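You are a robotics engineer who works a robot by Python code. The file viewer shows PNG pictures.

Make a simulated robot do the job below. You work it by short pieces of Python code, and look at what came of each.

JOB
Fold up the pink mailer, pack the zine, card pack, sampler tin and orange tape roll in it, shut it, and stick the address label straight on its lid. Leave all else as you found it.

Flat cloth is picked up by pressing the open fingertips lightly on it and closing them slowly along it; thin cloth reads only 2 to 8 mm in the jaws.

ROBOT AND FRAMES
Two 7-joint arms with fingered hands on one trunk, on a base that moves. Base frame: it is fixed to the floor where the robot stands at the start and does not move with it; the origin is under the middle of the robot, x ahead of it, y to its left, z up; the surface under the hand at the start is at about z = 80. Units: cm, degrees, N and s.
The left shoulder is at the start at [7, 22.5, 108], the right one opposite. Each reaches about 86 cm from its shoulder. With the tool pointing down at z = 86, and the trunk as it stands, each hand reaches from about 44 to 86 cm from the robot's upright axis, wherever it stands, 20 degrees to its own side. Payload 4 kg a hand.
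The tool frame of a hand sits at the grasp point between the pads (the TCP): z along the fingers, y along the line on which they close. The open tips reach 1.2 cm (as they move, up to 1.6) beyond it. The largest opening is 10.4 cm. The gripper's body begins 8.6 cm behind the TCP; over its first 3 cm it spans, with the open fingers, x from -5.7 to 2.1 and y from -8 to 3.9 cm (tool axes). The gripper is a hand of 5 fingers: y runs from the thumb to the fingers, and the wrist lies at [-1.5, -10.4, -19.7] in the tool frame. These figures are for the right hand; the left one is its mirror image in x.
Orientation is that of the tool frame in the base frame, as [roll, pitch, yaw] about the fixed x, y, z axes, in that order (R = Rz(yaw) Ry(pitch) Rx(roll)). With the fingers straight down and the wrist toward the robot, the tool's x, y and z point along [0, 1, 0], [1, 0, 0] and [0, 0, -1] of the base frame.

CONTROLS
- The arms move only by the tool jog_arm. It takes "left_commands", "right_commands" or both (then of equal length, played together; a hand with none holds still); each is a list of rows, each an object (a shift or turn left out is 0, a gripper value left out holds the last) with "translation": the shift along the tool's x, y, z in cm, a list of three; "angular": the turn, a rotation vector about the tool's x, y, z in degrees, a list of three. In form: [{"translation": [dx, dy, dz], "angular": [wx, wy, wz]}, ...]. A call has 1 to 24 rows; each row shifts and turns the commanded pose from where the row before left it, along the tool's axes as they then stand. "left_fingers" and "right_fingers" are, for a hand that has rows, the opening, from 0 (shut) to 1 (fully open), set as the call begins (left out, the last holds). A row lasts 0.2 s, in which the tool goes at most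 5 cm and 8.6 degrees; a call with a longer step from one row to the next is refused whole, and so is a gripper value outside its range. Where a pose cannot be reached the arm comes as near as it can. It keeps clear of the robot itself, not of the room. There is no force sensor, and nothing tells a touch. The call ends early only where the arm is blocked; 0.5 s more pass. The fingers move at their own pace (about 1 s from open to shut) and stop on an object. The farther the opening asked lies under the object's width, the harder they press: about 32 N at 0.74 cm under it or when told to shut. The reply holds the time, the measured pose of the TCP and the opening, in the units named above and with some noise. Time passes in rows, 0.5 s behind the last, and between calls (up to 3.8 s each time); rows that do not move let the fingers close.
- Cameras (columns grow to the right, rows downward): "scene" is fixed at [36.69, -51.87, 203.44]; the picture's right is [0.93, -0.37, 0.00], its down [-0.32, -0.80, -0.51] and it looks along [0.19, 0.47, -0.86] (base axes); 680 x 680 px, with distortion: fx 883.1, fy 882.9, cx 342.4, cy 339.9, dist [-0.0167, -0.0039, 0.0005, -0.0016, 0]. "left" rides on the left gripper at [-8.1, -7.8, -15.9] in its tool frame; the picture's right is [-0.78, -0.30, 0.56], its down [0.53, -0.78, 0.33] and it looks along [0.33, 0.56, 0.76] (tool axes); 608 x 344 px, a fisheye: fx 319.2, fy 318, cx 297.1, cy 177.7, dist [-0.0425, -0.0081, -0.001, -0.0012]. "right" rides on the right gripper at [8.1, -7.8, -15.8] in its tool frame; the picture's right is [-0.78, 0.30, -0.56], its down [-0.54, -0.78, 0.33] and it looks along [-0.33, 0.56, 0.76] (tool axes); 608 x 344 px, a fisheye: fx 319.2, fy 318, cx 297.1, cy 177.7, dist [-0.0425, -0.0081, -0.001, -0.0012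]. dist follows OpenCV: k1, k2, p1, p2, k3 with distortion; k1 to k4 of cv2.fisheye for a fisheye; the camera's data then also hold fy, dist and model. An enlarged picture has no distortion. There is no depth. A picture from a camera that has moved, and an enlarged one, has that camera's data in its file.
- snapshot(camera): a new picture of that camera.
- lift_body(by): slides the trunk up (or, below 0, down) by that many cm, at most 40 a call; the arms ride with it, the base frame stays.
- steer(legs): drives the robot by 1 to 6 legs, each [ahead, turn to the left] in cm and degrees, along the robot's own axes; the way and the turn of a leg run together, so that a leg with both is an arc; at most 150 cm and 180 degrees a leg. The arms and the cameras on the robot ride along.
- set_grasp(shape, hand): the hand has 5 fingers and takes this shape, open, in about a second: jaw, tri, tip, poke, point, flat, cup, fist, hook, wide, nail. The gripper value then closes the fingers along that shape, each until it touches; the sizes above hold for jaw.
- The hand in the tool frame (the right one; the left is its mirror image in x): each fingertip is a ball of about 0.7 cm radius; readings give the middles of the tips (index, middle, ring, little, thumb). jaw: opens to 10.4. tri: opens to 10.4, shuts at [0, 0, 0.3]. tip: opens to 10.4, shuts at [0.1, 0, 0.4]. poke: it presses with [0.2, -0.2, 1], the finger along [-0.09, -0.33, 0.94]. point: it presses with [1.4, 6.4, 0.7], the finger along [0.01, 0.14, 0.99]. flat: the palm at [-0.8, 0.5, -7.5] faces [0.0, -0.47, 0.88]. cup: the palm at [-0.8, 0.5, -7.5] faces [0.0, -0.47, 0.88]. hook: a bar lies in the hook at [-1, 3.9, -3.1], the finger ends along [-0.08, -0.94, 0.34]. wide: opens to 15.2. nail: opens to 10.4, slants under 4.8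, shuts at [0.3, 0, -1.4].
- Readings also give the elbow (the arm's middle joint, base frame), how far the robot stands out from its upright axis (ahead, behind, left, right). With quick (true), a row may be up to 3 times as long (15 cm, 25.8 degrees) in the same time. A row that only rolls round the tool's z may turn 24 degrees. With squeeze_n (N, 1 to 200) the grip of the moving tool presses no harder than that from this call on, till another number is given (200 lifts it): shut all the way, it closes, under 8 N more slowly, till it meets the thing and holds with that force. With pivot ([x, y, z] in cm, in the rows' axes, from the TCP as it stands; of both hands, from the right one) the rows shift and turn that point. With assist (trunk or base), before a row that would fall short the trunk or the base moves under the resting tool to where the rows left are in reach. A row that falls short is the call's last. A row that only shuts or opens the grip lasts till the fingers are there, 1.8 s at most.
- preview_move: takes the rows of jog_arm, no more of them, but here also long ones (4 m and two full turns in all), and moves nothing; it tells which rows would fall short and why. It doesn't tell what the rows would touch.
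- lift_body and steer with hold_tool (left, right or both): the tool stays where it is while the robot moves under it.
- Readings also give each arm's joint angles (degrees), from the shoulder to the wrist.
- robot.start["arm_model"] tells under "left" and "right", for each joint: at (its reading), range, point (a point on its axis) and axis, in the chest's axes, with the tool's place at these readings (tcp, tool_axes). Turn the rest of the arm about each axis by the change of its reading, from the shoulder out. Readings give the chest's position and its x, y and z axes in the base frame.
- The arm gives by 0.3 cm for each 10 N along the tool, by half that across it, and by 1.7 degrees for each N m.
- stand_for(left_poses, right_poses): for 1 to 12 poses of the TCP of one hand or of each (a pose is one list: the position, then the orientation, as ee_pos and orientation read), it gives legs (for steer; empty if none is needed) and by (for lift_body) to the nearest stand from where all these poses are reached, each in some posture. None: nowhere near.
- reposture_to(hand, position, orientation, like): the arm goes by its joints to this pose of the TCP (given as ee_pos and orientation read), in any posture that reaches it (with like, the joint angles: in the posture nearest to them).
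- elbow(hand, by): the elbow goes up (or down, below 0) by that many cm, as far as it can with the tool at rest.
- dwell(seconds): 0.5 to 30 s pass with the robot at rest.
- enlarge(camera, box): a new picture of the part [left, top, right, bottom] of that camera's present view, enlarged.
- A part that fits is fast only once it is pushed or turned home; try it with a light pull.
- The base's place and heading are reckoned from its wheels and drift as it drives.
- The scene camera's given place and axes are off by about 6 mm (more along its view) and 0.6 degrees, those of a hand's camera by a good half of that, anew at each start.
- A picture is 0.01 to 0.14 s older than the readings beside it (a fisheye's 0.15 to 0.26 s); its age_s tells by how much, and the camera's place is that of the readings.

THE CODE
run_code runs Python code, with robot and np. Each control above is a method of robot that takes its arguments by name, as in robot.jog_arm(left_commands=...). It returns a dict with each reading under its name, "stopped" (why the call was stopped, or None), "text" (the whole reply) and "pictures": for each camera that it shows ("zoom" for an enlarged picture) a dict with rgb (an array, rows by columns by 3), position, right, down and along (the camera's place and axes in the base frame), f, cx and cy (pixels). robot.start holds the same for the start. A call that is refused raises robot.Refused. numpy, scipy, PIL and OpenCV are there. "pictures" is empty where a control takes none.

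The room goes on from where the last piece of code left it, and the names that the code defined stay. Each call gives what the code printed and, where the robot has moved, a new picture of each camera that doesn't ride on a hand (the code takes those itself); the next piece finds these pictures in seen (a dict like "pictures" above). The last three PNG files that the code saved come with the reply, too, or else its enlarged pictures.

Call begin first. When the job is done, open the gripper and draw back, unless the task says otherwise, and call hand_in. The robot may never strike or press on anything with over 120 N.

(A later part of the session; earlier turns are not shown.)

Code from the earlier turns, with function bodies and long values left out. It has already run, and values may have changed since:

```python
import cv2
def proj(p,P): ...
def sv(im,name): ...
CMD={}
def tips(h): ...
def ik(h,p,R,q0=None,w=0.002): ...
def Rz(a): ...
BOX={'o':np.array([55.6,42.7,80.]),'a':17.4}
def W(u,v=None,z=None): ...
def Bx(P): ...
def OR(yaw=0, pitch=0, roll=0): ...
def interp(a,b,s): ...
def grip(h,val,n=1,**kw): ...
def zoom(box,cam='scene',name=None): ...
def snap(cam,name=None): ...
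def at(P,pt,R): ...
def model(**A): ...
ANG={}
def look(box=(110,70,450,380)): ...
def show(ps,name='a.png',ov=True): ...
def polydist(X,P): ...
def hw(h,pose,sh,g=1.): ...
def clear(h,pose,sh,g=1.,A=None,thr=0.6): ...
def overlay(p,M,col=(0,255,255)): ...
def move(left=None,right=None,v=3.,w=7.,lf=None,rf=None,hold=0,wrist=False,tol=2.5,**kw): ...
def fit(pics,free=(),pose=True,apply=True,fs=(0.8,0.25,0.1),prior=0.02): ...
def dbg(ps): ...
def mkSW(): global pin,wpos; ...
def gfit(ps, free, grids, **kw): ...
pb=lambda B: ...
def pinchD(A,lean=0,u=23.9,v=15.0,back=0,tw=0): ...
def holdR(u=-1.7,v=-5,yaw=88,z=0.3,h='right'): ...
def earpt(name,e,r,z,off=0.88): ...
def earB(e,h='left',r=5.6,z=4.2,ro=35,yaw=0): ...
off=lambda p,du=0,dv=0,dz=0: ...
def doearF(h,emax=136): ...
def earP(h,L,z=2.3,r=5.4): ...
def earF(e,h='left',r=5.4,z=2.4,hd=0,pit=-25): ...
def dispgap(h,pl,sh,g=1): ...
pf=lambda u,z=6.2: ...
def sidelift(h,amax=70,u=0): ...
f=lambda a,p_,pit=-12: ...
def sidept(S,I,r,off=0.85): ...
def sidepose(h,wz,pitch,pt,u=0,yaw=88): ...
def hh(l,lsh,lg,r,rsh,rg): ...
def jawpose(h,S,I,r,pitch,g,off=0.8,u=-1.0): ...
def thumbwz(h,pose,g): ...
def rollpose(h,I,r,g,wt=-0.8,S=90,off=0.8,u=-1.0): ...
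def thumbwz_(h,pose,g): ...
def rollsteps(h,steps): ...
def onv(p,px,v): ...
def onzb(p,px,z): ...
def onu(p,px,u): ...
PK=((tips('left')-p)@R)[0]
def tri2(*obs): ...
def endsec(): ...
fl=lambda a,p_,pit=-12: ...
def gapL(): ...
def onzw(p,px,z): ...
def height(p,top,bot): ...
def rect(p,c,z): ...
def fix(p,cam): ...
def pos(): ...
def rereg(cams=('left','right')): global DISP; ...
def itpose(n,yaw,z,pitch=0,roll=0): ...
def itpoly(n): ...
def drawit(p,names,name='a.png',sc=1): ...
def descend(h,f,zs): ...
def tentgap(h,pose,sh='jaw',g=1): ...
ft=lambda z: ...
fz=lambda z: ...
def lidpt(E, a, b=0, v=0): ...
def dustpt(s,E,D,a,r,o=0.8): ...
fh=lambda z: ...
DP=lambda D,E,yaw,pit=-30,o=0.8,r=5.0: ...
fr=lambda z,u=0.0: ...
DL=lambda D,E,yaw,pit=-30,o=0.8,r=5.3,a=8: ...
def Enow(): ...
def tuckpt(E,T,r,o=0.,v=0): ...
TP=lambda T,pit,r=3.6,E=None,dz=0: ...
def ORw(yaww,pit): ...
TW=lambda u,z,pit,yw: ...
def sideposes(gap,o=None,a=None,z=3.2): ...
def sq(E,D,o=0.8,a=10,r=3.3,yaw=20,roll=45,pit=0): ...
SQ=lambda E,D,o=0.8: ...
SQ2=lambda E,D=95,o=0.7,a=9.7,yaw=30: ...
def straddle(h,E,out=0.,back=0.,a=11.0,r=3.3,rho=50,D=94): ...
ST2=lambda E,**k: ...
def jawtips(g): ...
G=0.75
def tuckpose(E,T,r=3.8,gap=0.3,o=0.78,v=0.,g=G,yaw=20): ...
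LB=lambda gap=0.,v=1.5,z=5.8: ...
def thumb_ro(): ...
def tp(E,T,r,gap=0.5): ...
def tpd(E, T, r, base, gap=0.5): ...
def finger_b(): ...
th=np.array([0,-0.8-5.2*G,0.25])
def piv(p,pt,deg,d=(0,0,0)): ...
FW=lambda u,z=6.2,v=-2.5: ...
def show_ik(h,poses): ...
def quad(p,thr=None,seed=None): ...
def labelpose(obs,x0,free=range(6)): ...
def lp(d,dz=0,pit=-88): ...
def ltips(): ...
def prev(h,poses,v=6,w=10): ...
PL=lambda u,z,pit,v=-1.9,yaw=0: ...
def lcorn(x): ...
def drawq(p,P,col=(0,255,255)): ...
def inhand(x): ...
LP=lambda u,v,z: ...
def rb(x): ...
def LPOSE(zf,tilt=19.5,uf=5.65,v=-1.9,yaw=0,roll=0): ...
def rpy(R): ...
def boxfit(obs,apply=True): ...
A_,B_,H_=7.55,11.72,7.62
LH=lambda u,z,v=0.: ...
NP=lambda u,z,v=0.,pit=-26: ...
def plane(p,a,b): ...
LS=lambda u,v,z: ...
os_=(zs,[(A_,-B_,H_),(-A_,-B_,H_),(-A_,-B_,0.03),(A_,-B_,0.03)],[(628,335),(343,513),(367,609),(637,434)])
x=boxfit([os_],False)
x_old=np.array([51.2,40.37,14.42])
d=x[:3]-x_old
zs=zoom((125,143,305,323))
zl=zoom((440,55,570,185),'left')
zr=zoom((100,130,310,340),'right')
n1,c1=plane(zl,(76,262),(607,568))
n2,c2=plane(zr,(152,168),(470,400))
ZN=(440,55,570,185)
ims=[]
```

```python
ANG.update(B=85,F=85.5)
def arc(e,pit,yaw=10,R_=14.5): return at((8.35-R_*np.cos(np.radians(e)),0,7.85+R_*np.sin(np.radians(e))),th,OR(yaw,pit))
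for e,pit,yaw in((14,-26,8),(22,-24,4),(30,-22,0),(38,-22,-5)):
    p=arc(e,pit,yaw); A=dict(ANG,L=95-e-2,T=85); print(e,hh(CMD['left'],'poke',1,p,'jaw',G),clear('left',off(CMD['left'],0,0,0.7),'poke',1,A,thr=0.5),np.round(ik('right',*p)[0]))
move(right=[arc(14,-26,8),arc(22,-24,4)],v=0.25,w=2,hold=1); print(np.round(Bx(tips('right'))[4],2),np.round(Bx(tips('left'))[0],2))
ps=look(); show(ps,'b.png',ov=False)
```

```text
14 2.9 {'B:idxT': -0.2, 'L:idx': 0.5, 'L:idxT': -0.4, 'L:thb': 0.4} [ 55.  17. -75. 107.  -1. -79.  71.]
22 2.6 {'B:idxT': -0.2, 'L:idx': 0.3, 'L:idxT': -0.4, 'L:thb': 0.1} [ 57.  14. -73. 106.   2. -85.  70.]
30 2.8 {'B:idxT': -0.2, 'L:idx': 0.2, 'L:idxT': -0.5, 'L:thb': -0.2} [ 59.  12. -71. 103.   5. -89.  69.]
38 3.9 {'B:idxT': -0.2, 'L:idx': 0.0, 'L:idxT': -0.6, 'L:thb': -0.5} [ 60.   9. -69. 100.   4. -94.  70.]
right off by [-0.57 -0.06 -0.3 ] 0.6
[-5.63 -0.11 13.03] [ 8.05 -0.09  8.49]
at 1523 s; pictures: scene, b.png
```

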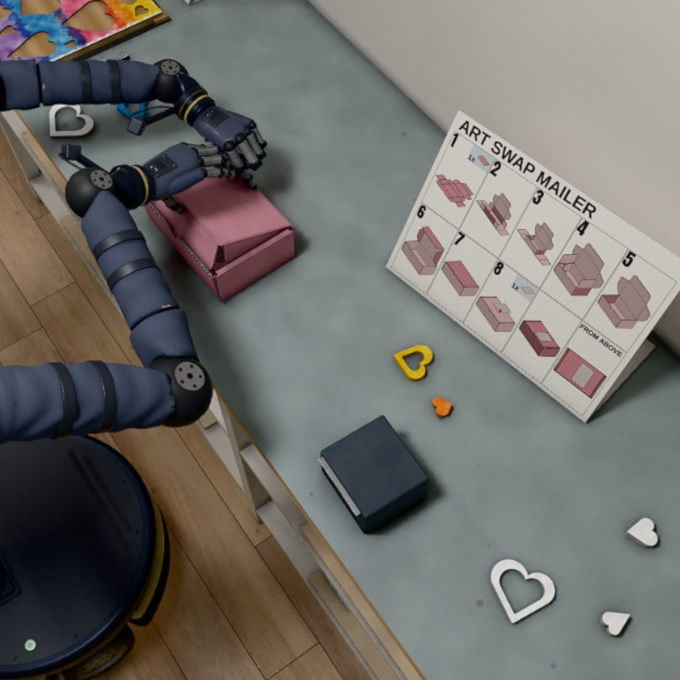

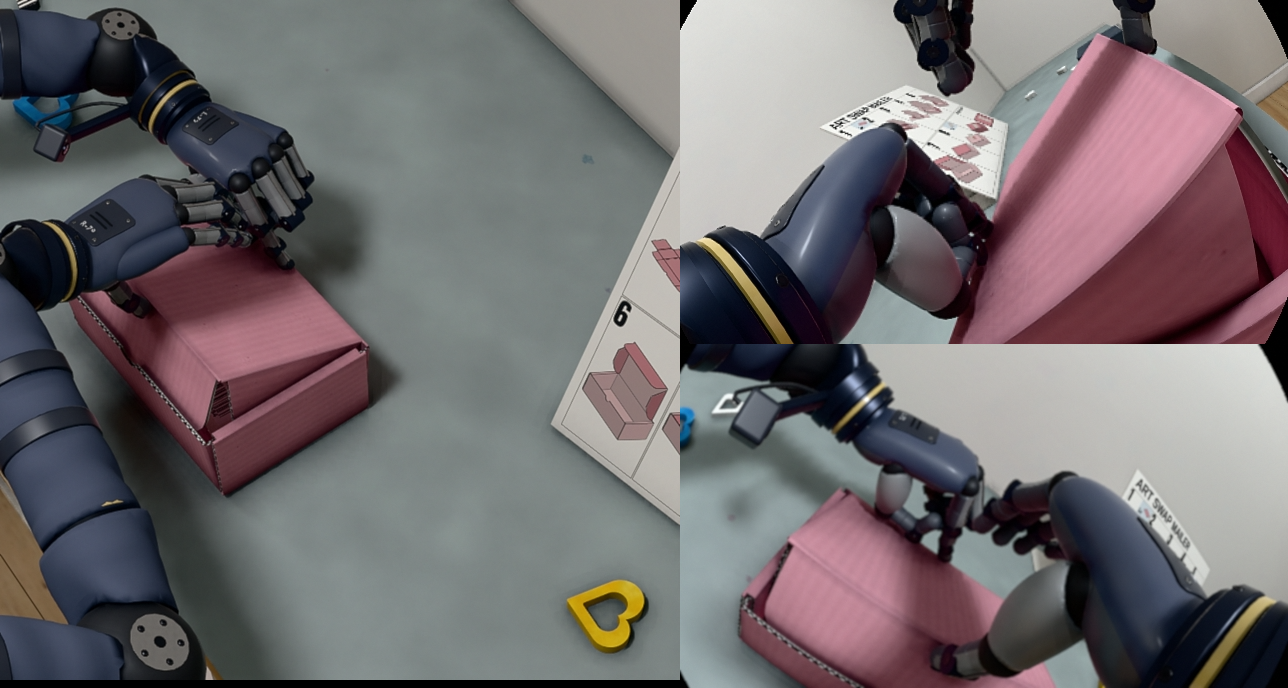

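```python
za=zoom((200,245,245,290)); sv(za['rgb'],'a.png')
print('barcode at',[onzb(za,(320,370),z_) for z_ in(1,3,5)])
move(right=[arc(27,-23,2),arc(32,-22,0)],left=[off(CMD['left'],0,0,0.35)],v=0.25,w=2,hold=1); print(np.round(Bx(tips('right'))[4],2),np.round(Bx(tips('left'))[0],2))
ps=look(); show(ps,'b.png',ov=False)
```

```text
barcode at [array([-3.87, -6.31,  1.  ]), array([-4.48, -7.62,  3.  ]), array([-5.08, -8.93,  5.  ])]
left off by [ 0.13 -0.08  0.73] 0.7
right off by [-0.47  0.11  0.08] 0.4
[-4.5   0.09 15.6 ] [ 8.01 -0.13  8.52]
at 1526 s; pictures: scene, a.png, b.png
```

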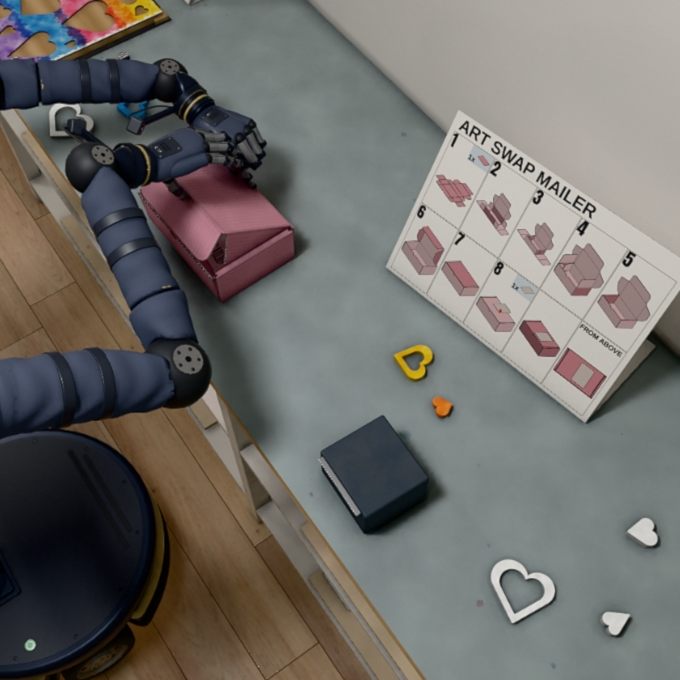

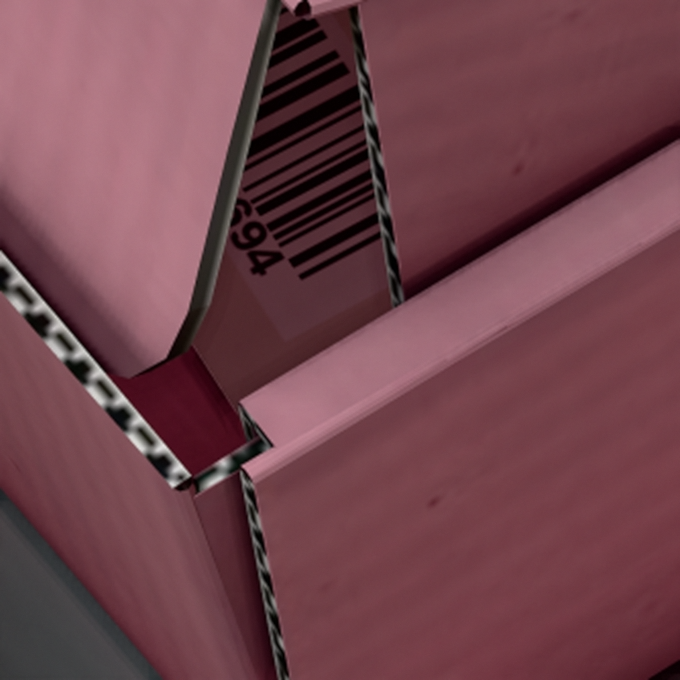

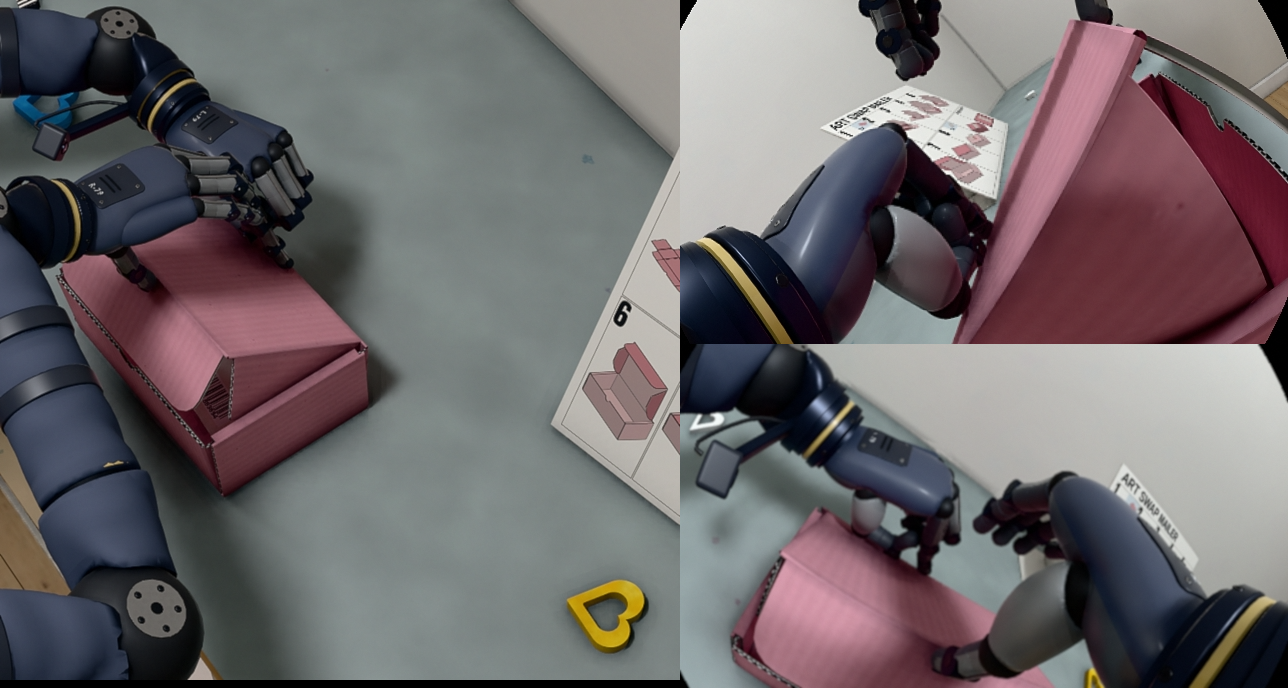

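```python
pl_=piv(CMD['left'],np.array(PK),14); print(ik('left',*pl_))
move(right=[arc(37,-22,-3),arc(41,-20,-5)],left=[pl_],v=0.3,w=2,hold=1); print(np.round(Bx(tips('right'))[4],2),np.round(Bx(tips('left'))[0],2))
move(right=[off(CMD['right'],-1.3,0,0.9)],v=0.25); move(left=[off(CMD['left'],0.8,0,1.5)],v=0.4)
move(right=[(W(-8,-16,22),OR(30,-35))],left=[off(CMD['left'],1,10,5),LS(-2,15,14)],v=2)
ANG.update(L=95-42,T=70)
ps=look(); fit(ps,('L','T','B','F'),fs=(0.5,0.25,0.1)); print(BOX,Enow()); show(ps,'b.png'); show(ps,'a.png',ov=False)
```

```text
(array([ 65.38,  16.94, -74.9 ,  29.23, -29.36,  67.44,  92.76]), np.float64(0.0010976324501519904))
left off by [ 0.19 -0.1   0.72] 0.5
right off by [-0.52  0.1   0.06] 0.6
[-3.16  0.05 17.38] [ 8.06 -0.17  8.56]
fit d [ 0.11 -0.02 -0.74] {'L': 51.2, 'T': 59.3, 'B': 83.8, 'F': 76.2} med 0.06
{'o': array([51.44, 40.19, 80.03]), 'a': np.float64(14.297344352708361)} 44.97403151182904
at 1536 s; pictures: scene, b.png, a.png
```

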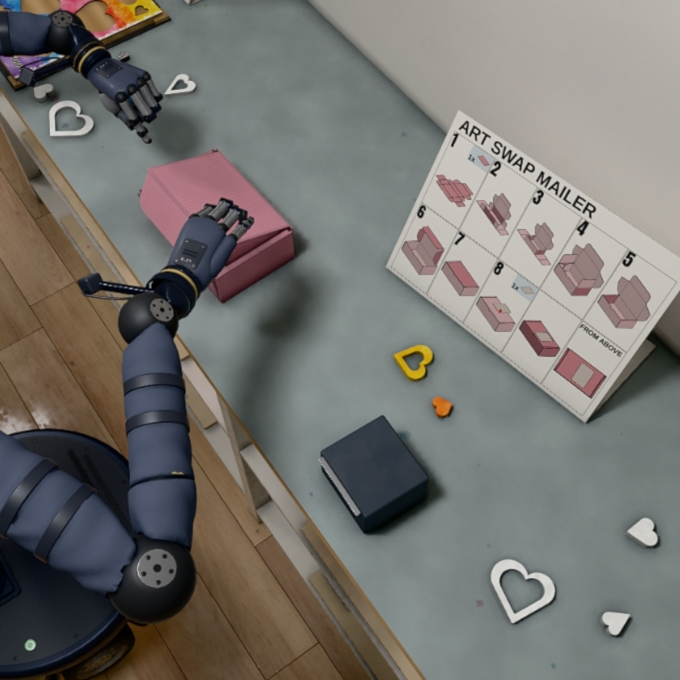

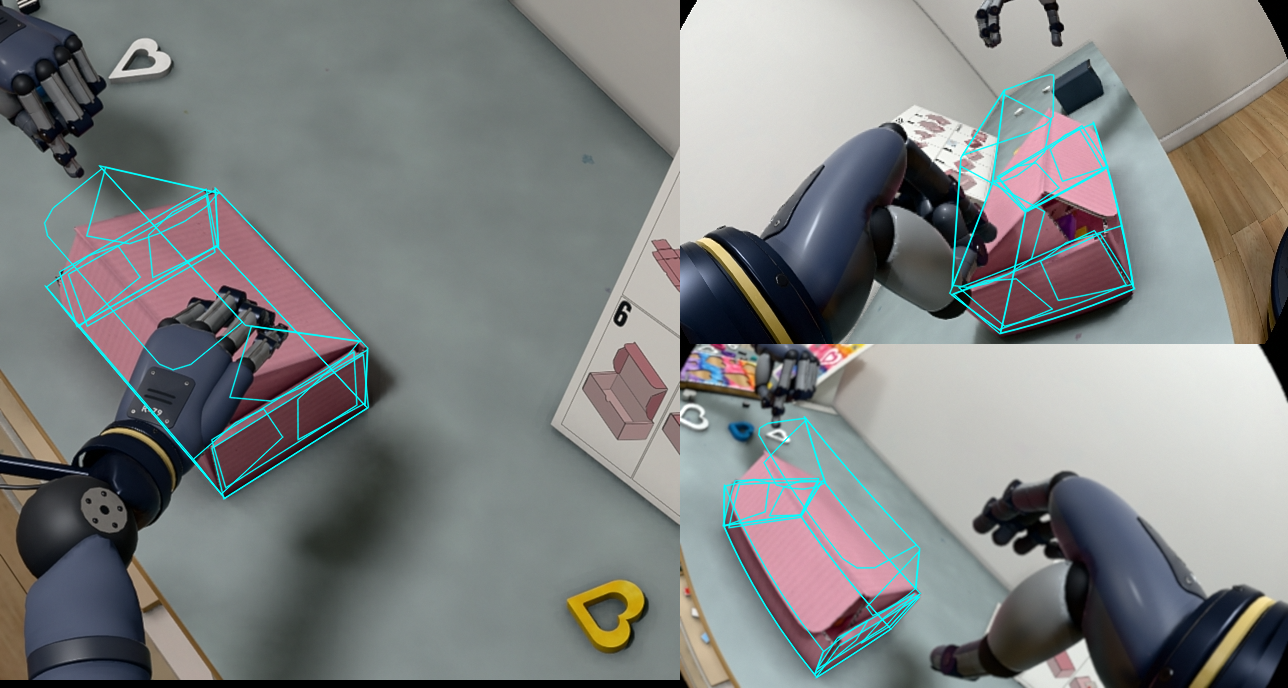

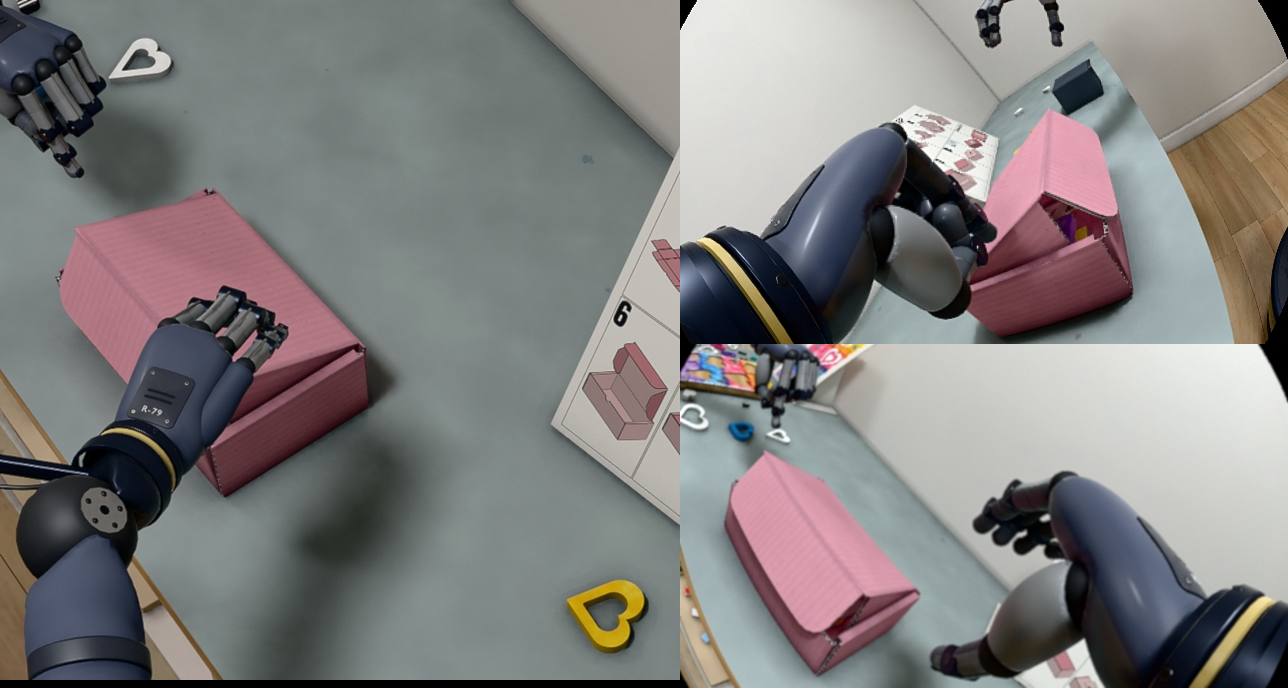

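```python
ANG.update(B=85,F=85.5); BOX['a']=14.7
gfit(ps,('L','T'),(np.arange(62,76,2.),np.arange(55,85,4.))); print(BOX,Enow(),tuckpt(Enow(),ANG['T'],6.9)); show(ps,'b.png')
zl=zoom((345,170,445,270),'left'); sv(zl['rgb'],'a.png')
```

```text
fit d [ 0.1   0.27 -0.43] {'L': 74.9, 'T': 77.5} med 0.06
{'o': array([51.47, 40.48, 80.03]), 'a': np.float64(14.266867582372159)} 20.113308195326894 [-9.28  0.    6.76]
at 1536 s; pictures: b.png, a.png
```

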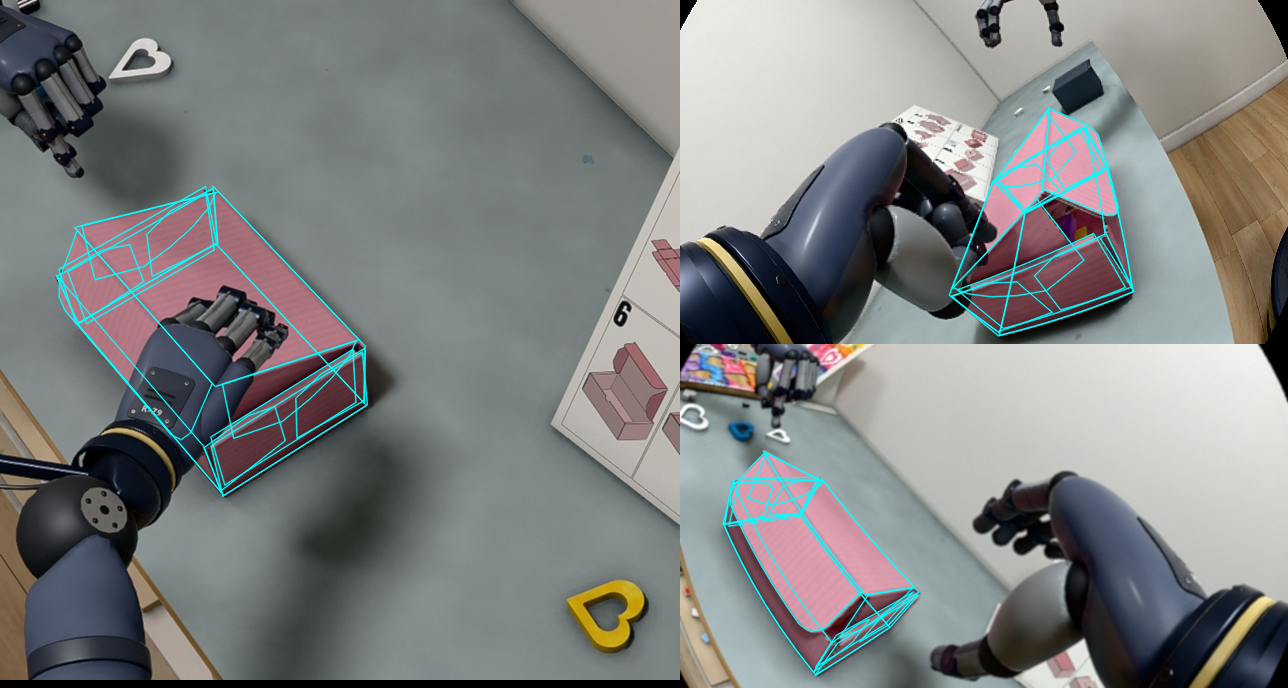

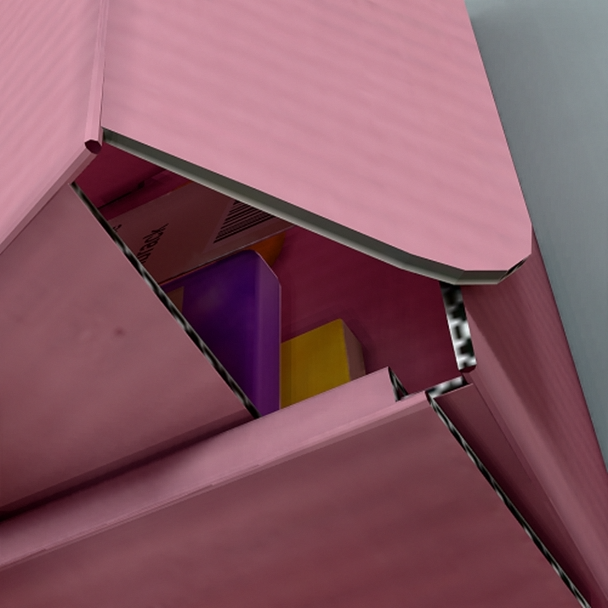

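```python
ANG.update(L=74,T=76.5,Dl=87,Dr=87)
th1=np.array([0,-5.95,0.22])
def TP(u,z,pit,v=2.0,yaw=8): return at((u,v,z),th1,OR(yaw,pit))
def lidclear(p,E,T=72,sh='jaw',g=1.):
    X,r_,N=hw('right',p,sh,g); M=model(**dict(ANG,L=95-E,T=T))
    D={n:polydist(X,M[n])-r_-0.05 for n in('L','T','Dl','Dr')}; n=min(D,key=lambda k:D[k].min()); i=D[n].argmin(); return D[n][i],n+':'+N[i]
def simopen(wps,E=21.):
    prev=wps[0]; q0=None
    for w_ in wps[1:]:
        for t in np.linspace(0,1,9)[1:]:
            p=interp(prev,w_,t); k=0
            while lidclear(p,E)[0]<0 and k<40: E+=1; k+=1
            while E>21 and lidclear(p,E-1)[0]>=0: E-=1
        prev=w_; q0,e=ik('right',*p,q0); c=clear('right',p,'jaw',1.,dict(ANG,L=95-E,T=72),thr=0.7)
        print('E',E,lidclear(p,E-1)[1],np.round(q0),round(e,1),'hh',hh(LS(-4,11.3,8.2),'poke',1,p,'jaw',1.),c)
wps=[TP(-12,5.2,-72),TP(-9.0,5.4,-72),TP(-9.0,8.6,-72),TP(-7.2,10.5,-70),TP(-5.8,13.5,-66),TP(-3,17,-60),TP(1,19.5,-55),TP(6,19.5,-52),TP(10.5,18.5,-52),TP(14.5,16,-52),TP(17,13,-52)]
simopen(wps)
```

```text
E 21.0 T:thb [ 36.  15. -92.  96. -75. -79. 103.] 0.0 hh 7.5 {'F:thbT': 0.2, 'T:thb': 0.6}
E 29.0 T:thb [ 38.  16. -90. 102. -72. -79.  98.] 0.0 hh 8.9 {'F:thbT': 0.6, 'T:thb': -0.0, 'T:thbT': 0.5}
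E 38.0 T:thb [ 40.  16. -88. 103. -67. -76.  95.] 0.0 hh 8.2 {'T:thb': 0.0}
E 50.0 T:thb [ 44.  16. -84. 107. -57. -75.  88.] 0.0 hh 7.9 {'T:thb': 0.2}
E 65.0 T:thb [ 50.  14. -78. 107. -42. -73.  81.] 0.0 hh 8.3 {'T:thb': 0.1}
E 81.0 T:thb [ 55.  13. -74. 102. -30. -70.  77.] 0.0 hh 9.9 {'T:thb': 0.0}
E 95.0 T:thb [ 59.  10. -72.  91. -24. -63.  77.] 0.0 hh 10.7 {'T:thb': 0.1, 'T:bulge': 0.5}
E 111.0 T:bulge [ 61.   7. -71.  80. -24. -55.  80.] 0.0 hh 8.9 {'T:bulge': 0.3}
E 132.0 L:thbT [ 62.   3. -71.  66. -29. -47.  86.] 0.0 hh 7.0 {'L:thbT': 0.0}
E 154.0 L:thbT [ 62.  -1. -72.  54. -35. -40.  94.] 0.0 hh 5.1 {'L:thbT': 0.1}
at 1536 s; pictures: none, as the robot has not moved
```

```python
grip('right',1.0,4)
move(right=[TP(-14,16,-55,v=-8),TP(-14,8,-70,v=1),wps[0]],left=[LS(-4,11.6,12),LS(-4,11.6,9.3)],v=1.5,w=5,hold=2)
print(np.round(Bx(tips('left'))[0],2),np.round(Bx(tips('right'))[4],2))
zl=zoom((280,100,500,320),'left'); zr=snap('right'); zs=zoom((125,143,305,323))
print('tip',np.round(proj(zl,tips('left')[0])))
sv(overlay(zl,model(**ANG)),'a.png'); sv(cv2.resize(zr['rgb'],None,fx=2,fy=2),'b.png'); sv(overlay(zs,model(**ANG)),'c.png')
```

```text
right elbow low [-40.82 -32.21   9.52]
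[-4.02 11.52  9.28] [-12.51   1.94   5.13]
tip [[ 52. 319.]]
at 1546 s; pictures: scene, a.png, b.png, c.png
```

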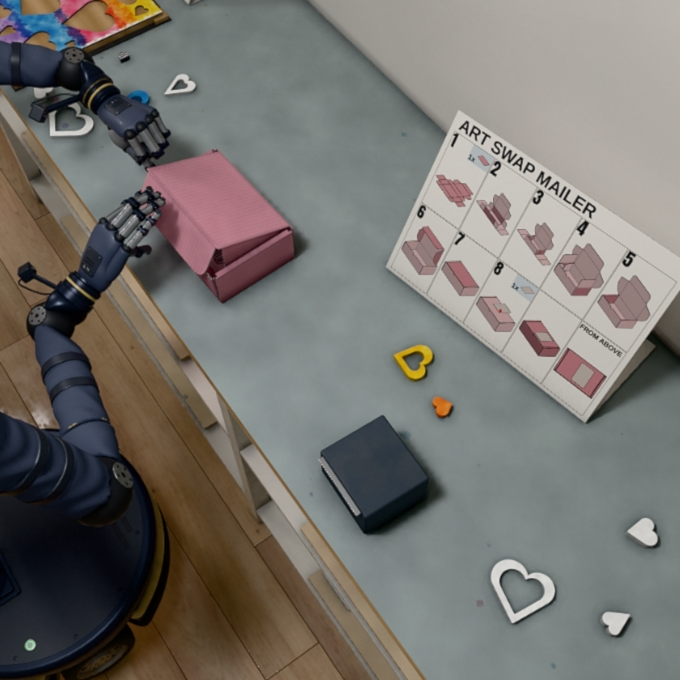

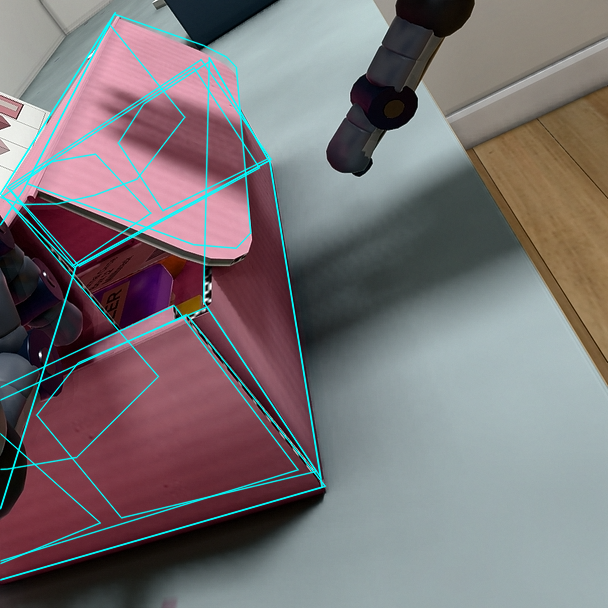

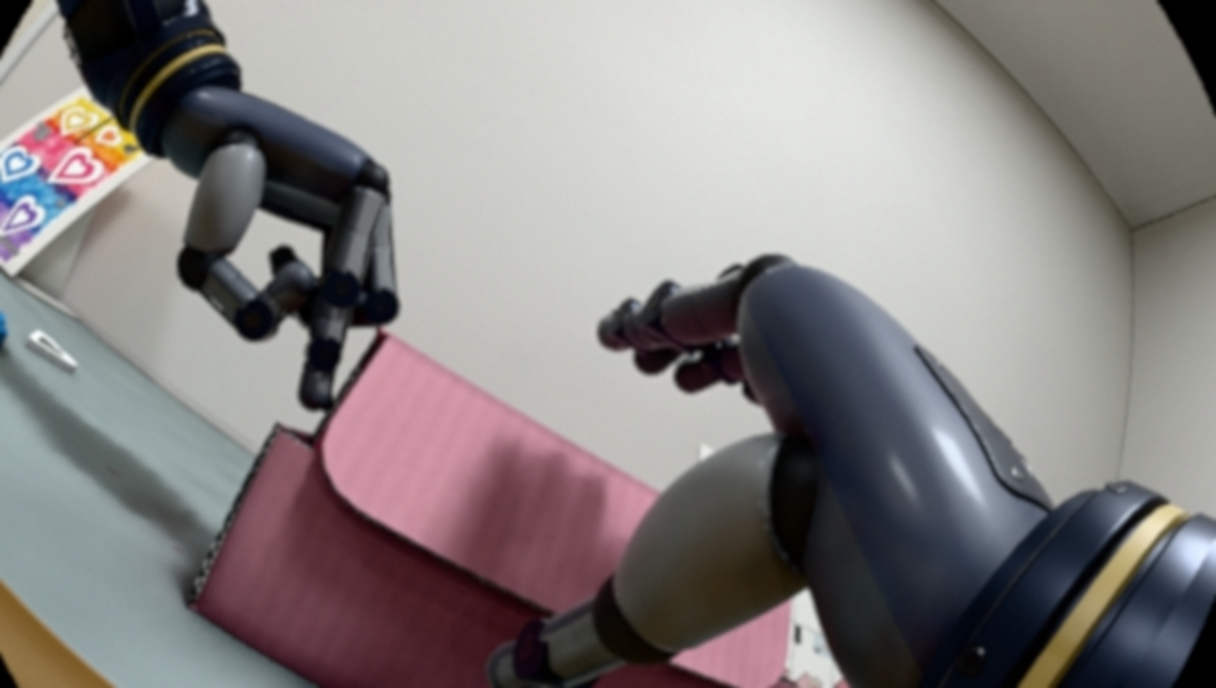

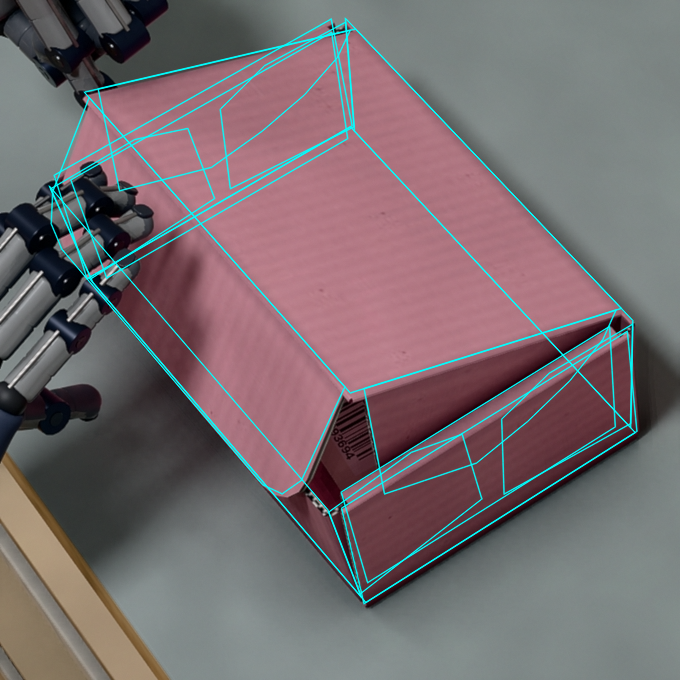

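```python
move(left=[LS(-4,11.45,7.7)],v=0.3,hold=1); print(np.round(Bx(tips('left'))[0],2))
move(right=[TP(-8.6,5.2,-72)],v=0.5,hold=1); print(np.round(Bx(tips('right'))[4],2))
move(right=[TP(-8.7,8.6,-72),wps[3]],v=0.4,hold=1); print(np.round(Bx(tips('right'))[4],2),np.round(Bx(tips('left'))[0],2))
ps=look(); show(ps,'b.png',ov=False)
```

```text
left off by [-0.03 -0.15  0.53] 0.3
[-4.06 11.28  8.28]
right elbow low [-38.73 -31.48  10.04]
[-9.03  1.89  5.  ]
right elbow low [-37.36 -32.17  10.88]
[-7.32  2.04 10.82] [-4.24 11.55  8.35]
at 1556 s; pictures: scene, b.png
```

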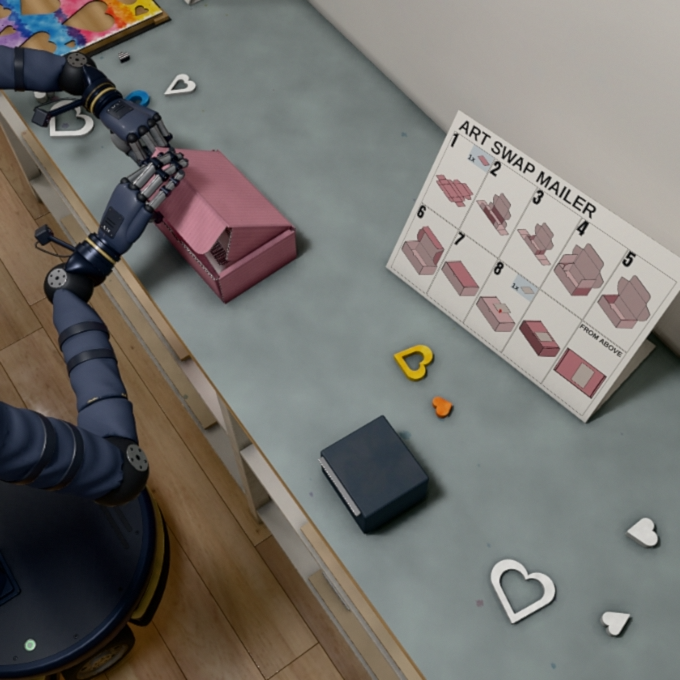

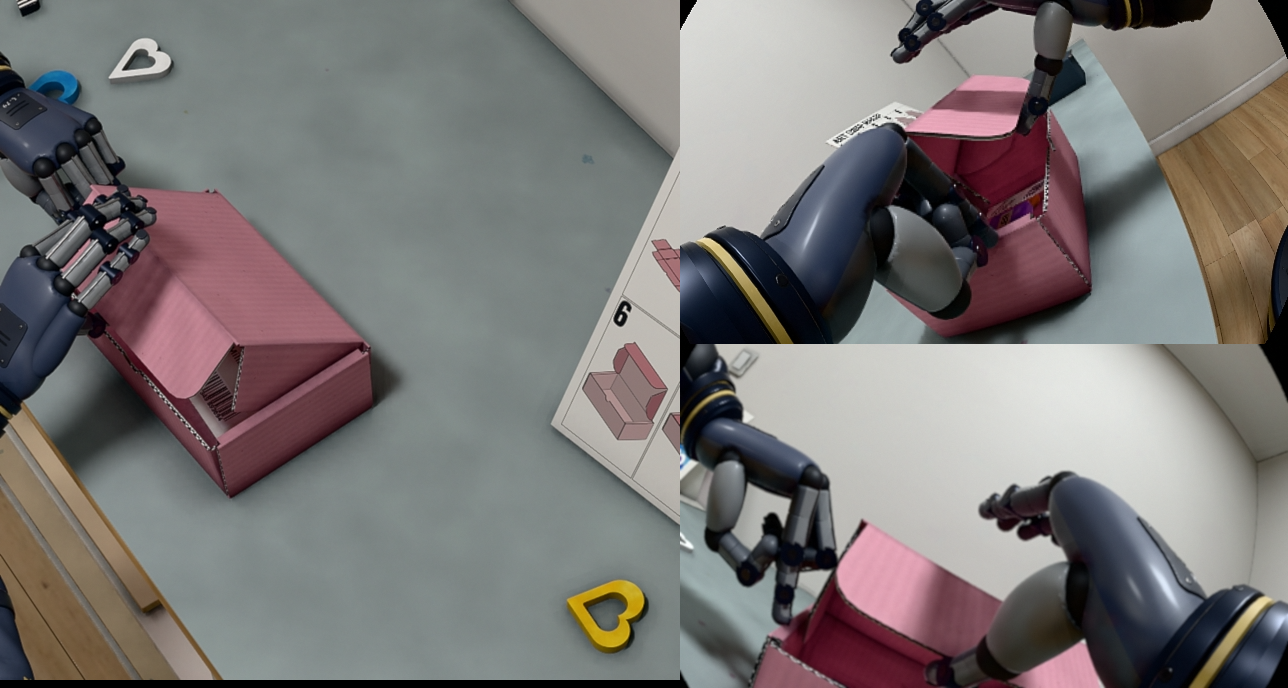

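```python
zl=zoom((290,60,410,180),'left'); zr=zoom((200,265,278,343),'right'); sv(np.hstack([zl['rgb'],zr['rgb']]),'a.png')
gfit(ps,('L','T'),(np.arange(52,66,2.),np.arange(70,100,4.))); print(Enow(),tuckpt(Enow(),ANG['T'],6.9),np.round(Bx(tips('right'))[4],2))
```

```text
fit d [ 0.19 -0.38  0.1 ] {'L': 57.1, 'T': 82.2} med 0.09
37.88284032382878 [-8.32  0.   11.69] [-7.51  2.43 10.82]
at 1557 s; pictures: a.png
```

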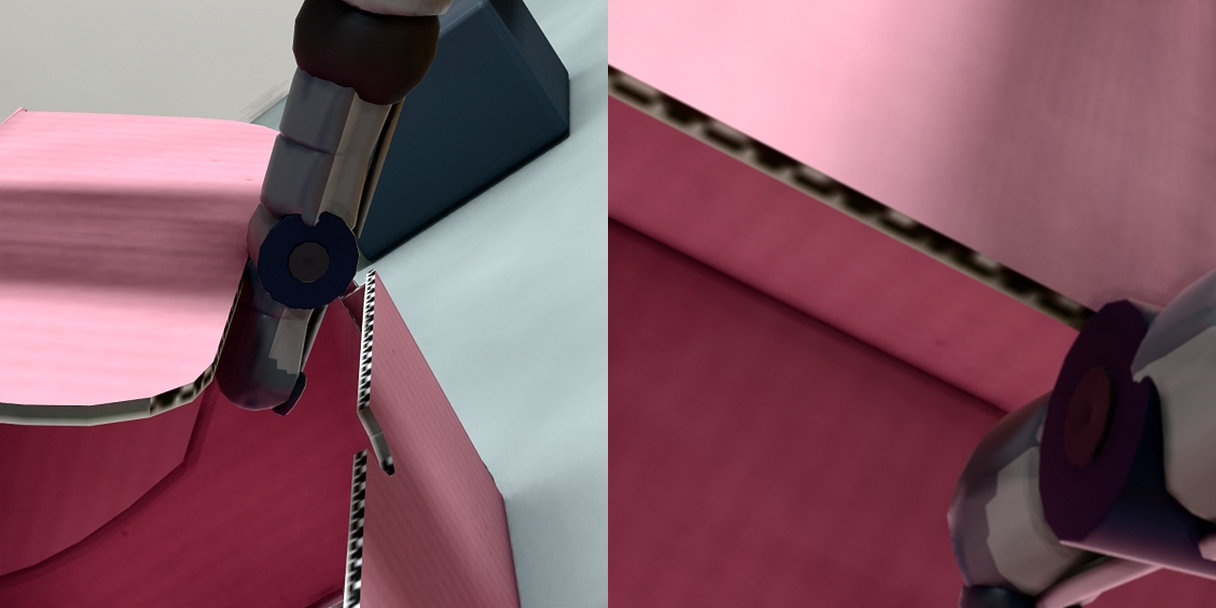

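```python
def TA(e,R_,pit): return TP(8.1-R_*np.cos(np.radians(e)),7.6+R_*np.sin(np.radians(e)),pit,v=2.3)
wp2=[CMD['right'],TA(25,15.7,-58),TA(40,15.6,-44),TA(55,15.4,-32),TA(70,14.6,-30),TA(88,13.2,-38),TA(105,12.2,-46),TA(125,11.5,-52),TA(143,11,-52)]
simopen(wp2,38.)
move(right=wp2[1:4],v=0.7,w=3,hold=1); print(np.round(Bx(tips('right'))[4],2),np.round(Bx(tips('left'))[0],2))
ps=look(); show(ps,'b.png',ov=False)
```

```text
E 52.0 T:thb [ 35.  12. -69. 110. -49. -67.  72.] 0.0 hh 7.8 {'T:thb': 0.1}
E 67.0 T:thb [ 44.   8. -62. 108. -23. -74.  59.] 0.0 hh 8.4 {'T:thb': 0.1}
E 82.0 T:thb [ 52.   4. -55.  99.  -5. -78.  50.] 0.0 hh 9.9 {'T:thb': 0.2}
E 95.0 T:thb [ 57.   1. -53.  89.  -1. -74.  48.] 0.0 hh 11.1 {'T:thb': 0.2}
E 107.0 T:thb [ 57.   1. -54.  83.  -8. -62.  52.] 0.0 hh 12.6 {'T:thb': 0.2}
E 114.0 T:bulge [ 55.   1. -54.  76. -19. -51.  59.] 0.0 hh 10.8 {'T:thb': 0.5, 'T:bulge': 0.2}
E 130.0 L:thbT [ 54.  -1. -54.  66. -33. -41.  71.] 0.0 hh 7.6 {'L:thbT': 0.2}
E 148.0 L:thbT [ 55.  -4. -54.  55. -40. -35.  79.] 0.0 hh 5.6 {'L:thbT': 0.1}
[-0.87  2.39 20.4 ] [-4.17 11.53  7.9 ]
at 1561 s; pictures: scene, b.png
```

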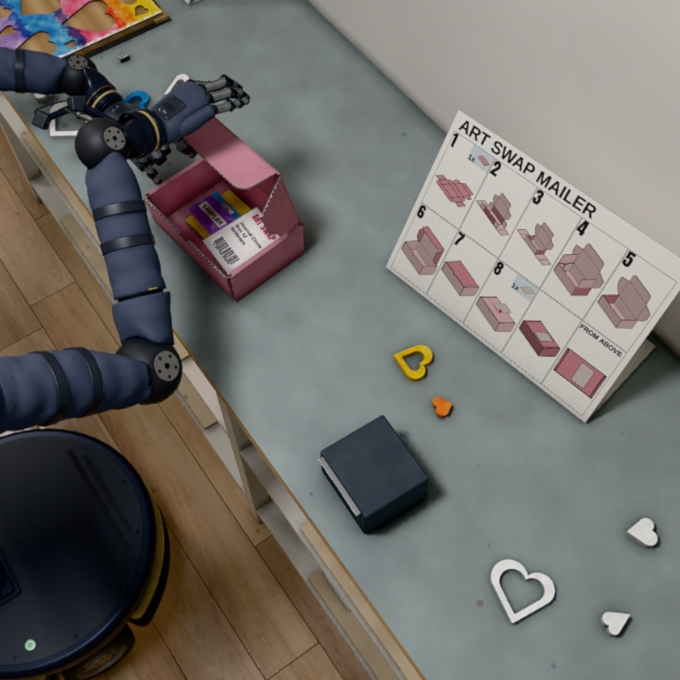

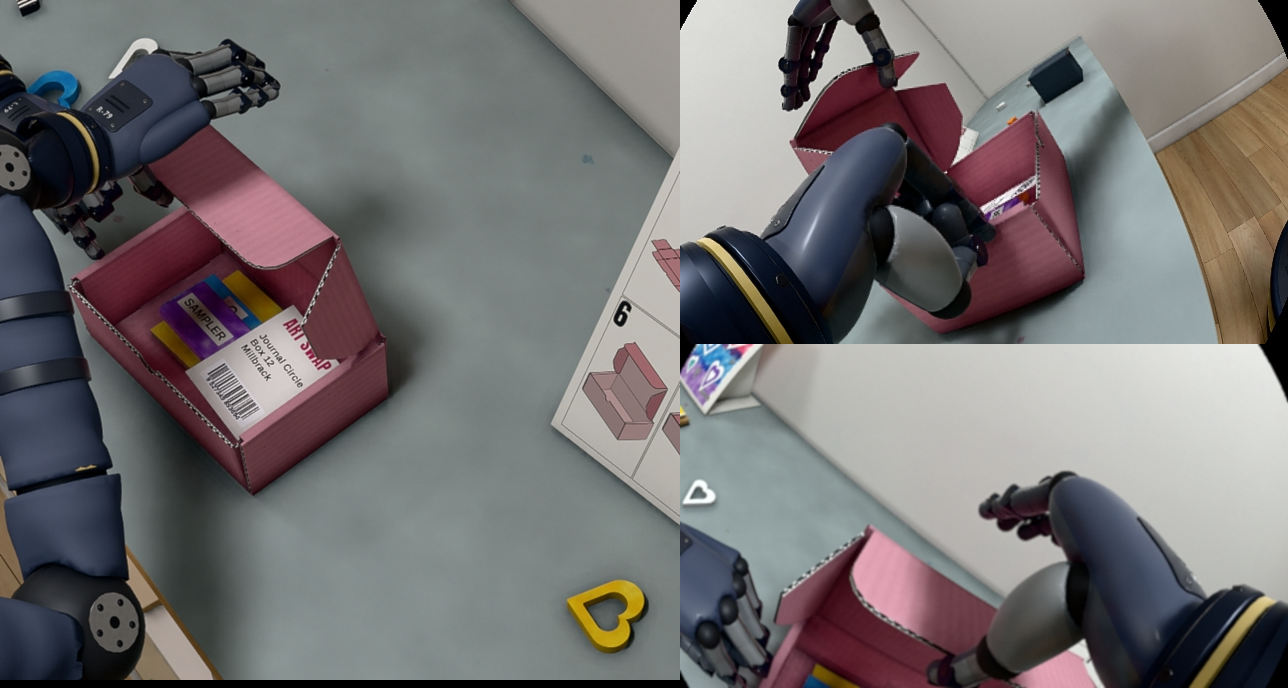

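```python
ANG.update(L=15,T=78,Dl=84,Dr=84); BOX['a']+=3.5; BOX['o']=BOX['o']+Rz(BOX['a'])@np.array([0.6,0,0])
gfit(ps,('L','T'),(np.arange(5,25,3.),np.arange(70,100,5.))); fit(ps,('L','T','Dl','Dr'),fs=(0.2,0.1)); print(BOX,Enow(),np.round(Bx(tips('left'))[0],2)); show(ps,'b.png')
```

```text
fit d [ 0.23 -0.53  0.48] {'L': 17.2, 'T': 73.8} med 0.07
fit d [-0.   -0.06 -0.07] {'L': 17.3, 'T': 73.5, 'Dl': 71.6, 'Dr': 74.5} med 0.05
{'o': array([52.71, 39.86, 80.03]), 'a': np.float64(18.279319628270812)} 77.73088261057197 [-4.19 12.38  7.9 ]
at 1561 s; pictures: b.png
```

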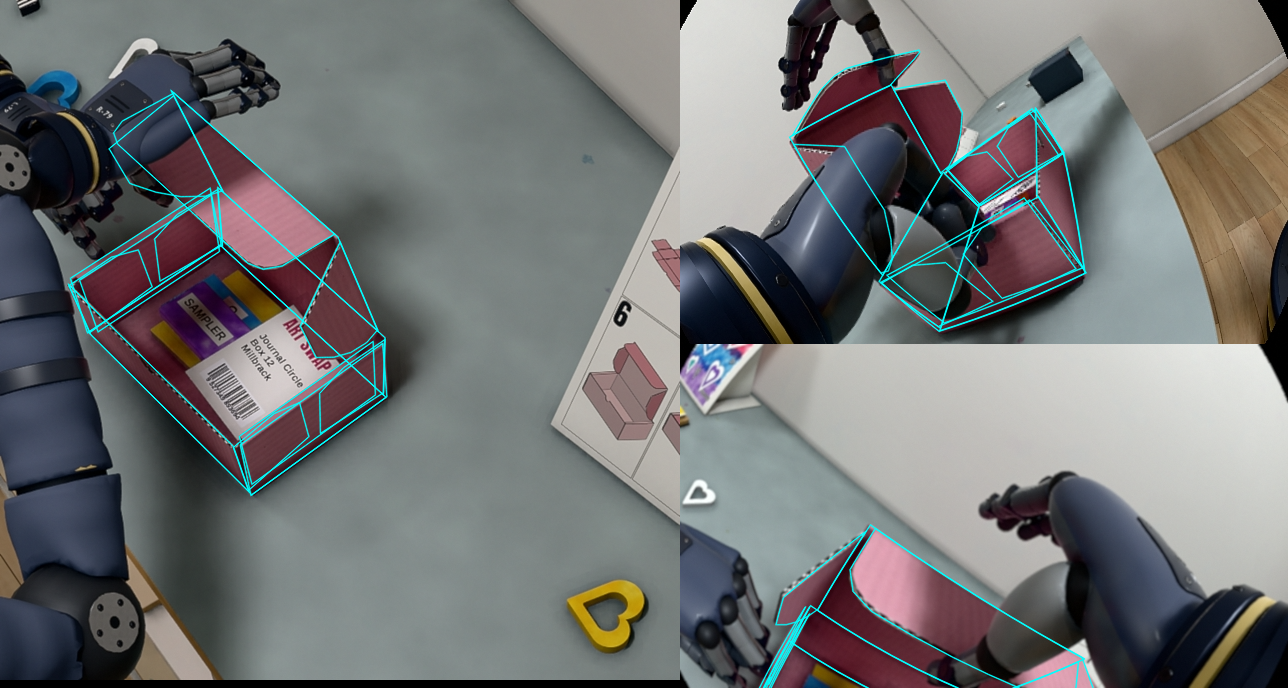

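```python
move(left=[off(CMD['left'],0,0.3,2.2),LS(-4.5,11.25,9.4)],v=0.6,hold=2); e=Bx(tips('left'))[0]-[-4.5,11.25,9.4]; print(e)
move(left=[LS(-4.5,11.15-e[1],7.5)],v=0.35,hold=1); print(np.round(Bx(tips('left'))[0],2))
t=Bx(tips('right'))[4]; print(t)
def TA(e,R_,pit,v=4.0): return TP(8.1-R_*np.cos(np.radians(e)),7.6+R_*np.sin(np.radians(e)),pit,v=v,yaw=4)
wp3=[CMD['right'],TA(68,14.8,-30,3.3),TA(88,13.4,-38,3.3),TA(105,12.2,-46,3.3),TA(125,11.5,-52,3.3),TA(143,11,-52,3.3)]
simopen(wp3,78.)
move(right=wp3[1:3],v=0.7,w=3,hold=1); print(np.round(Bx(tips('right'))[4],2),np.round(Bx(tips('left'))[0],2))
ps=look(); show(ps,'b.png',ov=False)
```

```text
[ 0.05 -0.27 -0.01]
left off by [ 0.15 -0.17  0.59] 0.4
[-4.35 10.94  8.32]
[-1.92  3.02 20.21]
E 93.0 T:thb [ 55.  -1. -51.  88.  -3. -74.  46.] 0.0 hh 10.3 {'T:thb': 0.1}
E 107.0 T:thb [ 56.  -1. -52.  80.  -9. -61.  50.] 0.0 hh 12.0 {'T:thb': 0.2}
E 114.0 T:bulge [ 55.  -2. -52.  72. -21. -50.  58.] 0.0 hh 10.1 {'T:thb': 0.5, 'T:bulge': 0.1}
E 130.0 L:thbT [ 54.  -5. -53.  61. -36. -39.  71.] 0.0 hh 6.6 {'L:thbT': 0.2}
E 148.0 L:thbT [ 56.  -8. -53.  50. -44. -33.  81.] 0.0 hh 4.4 {'L:thbT': 0.1}
right off by [-0.57 -0.07 -0.12] 0.2
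[ 7.11  3.22 20.87] [-4.48 11.29  8.12]
at 1570 s; pictures: scene, b.png
```

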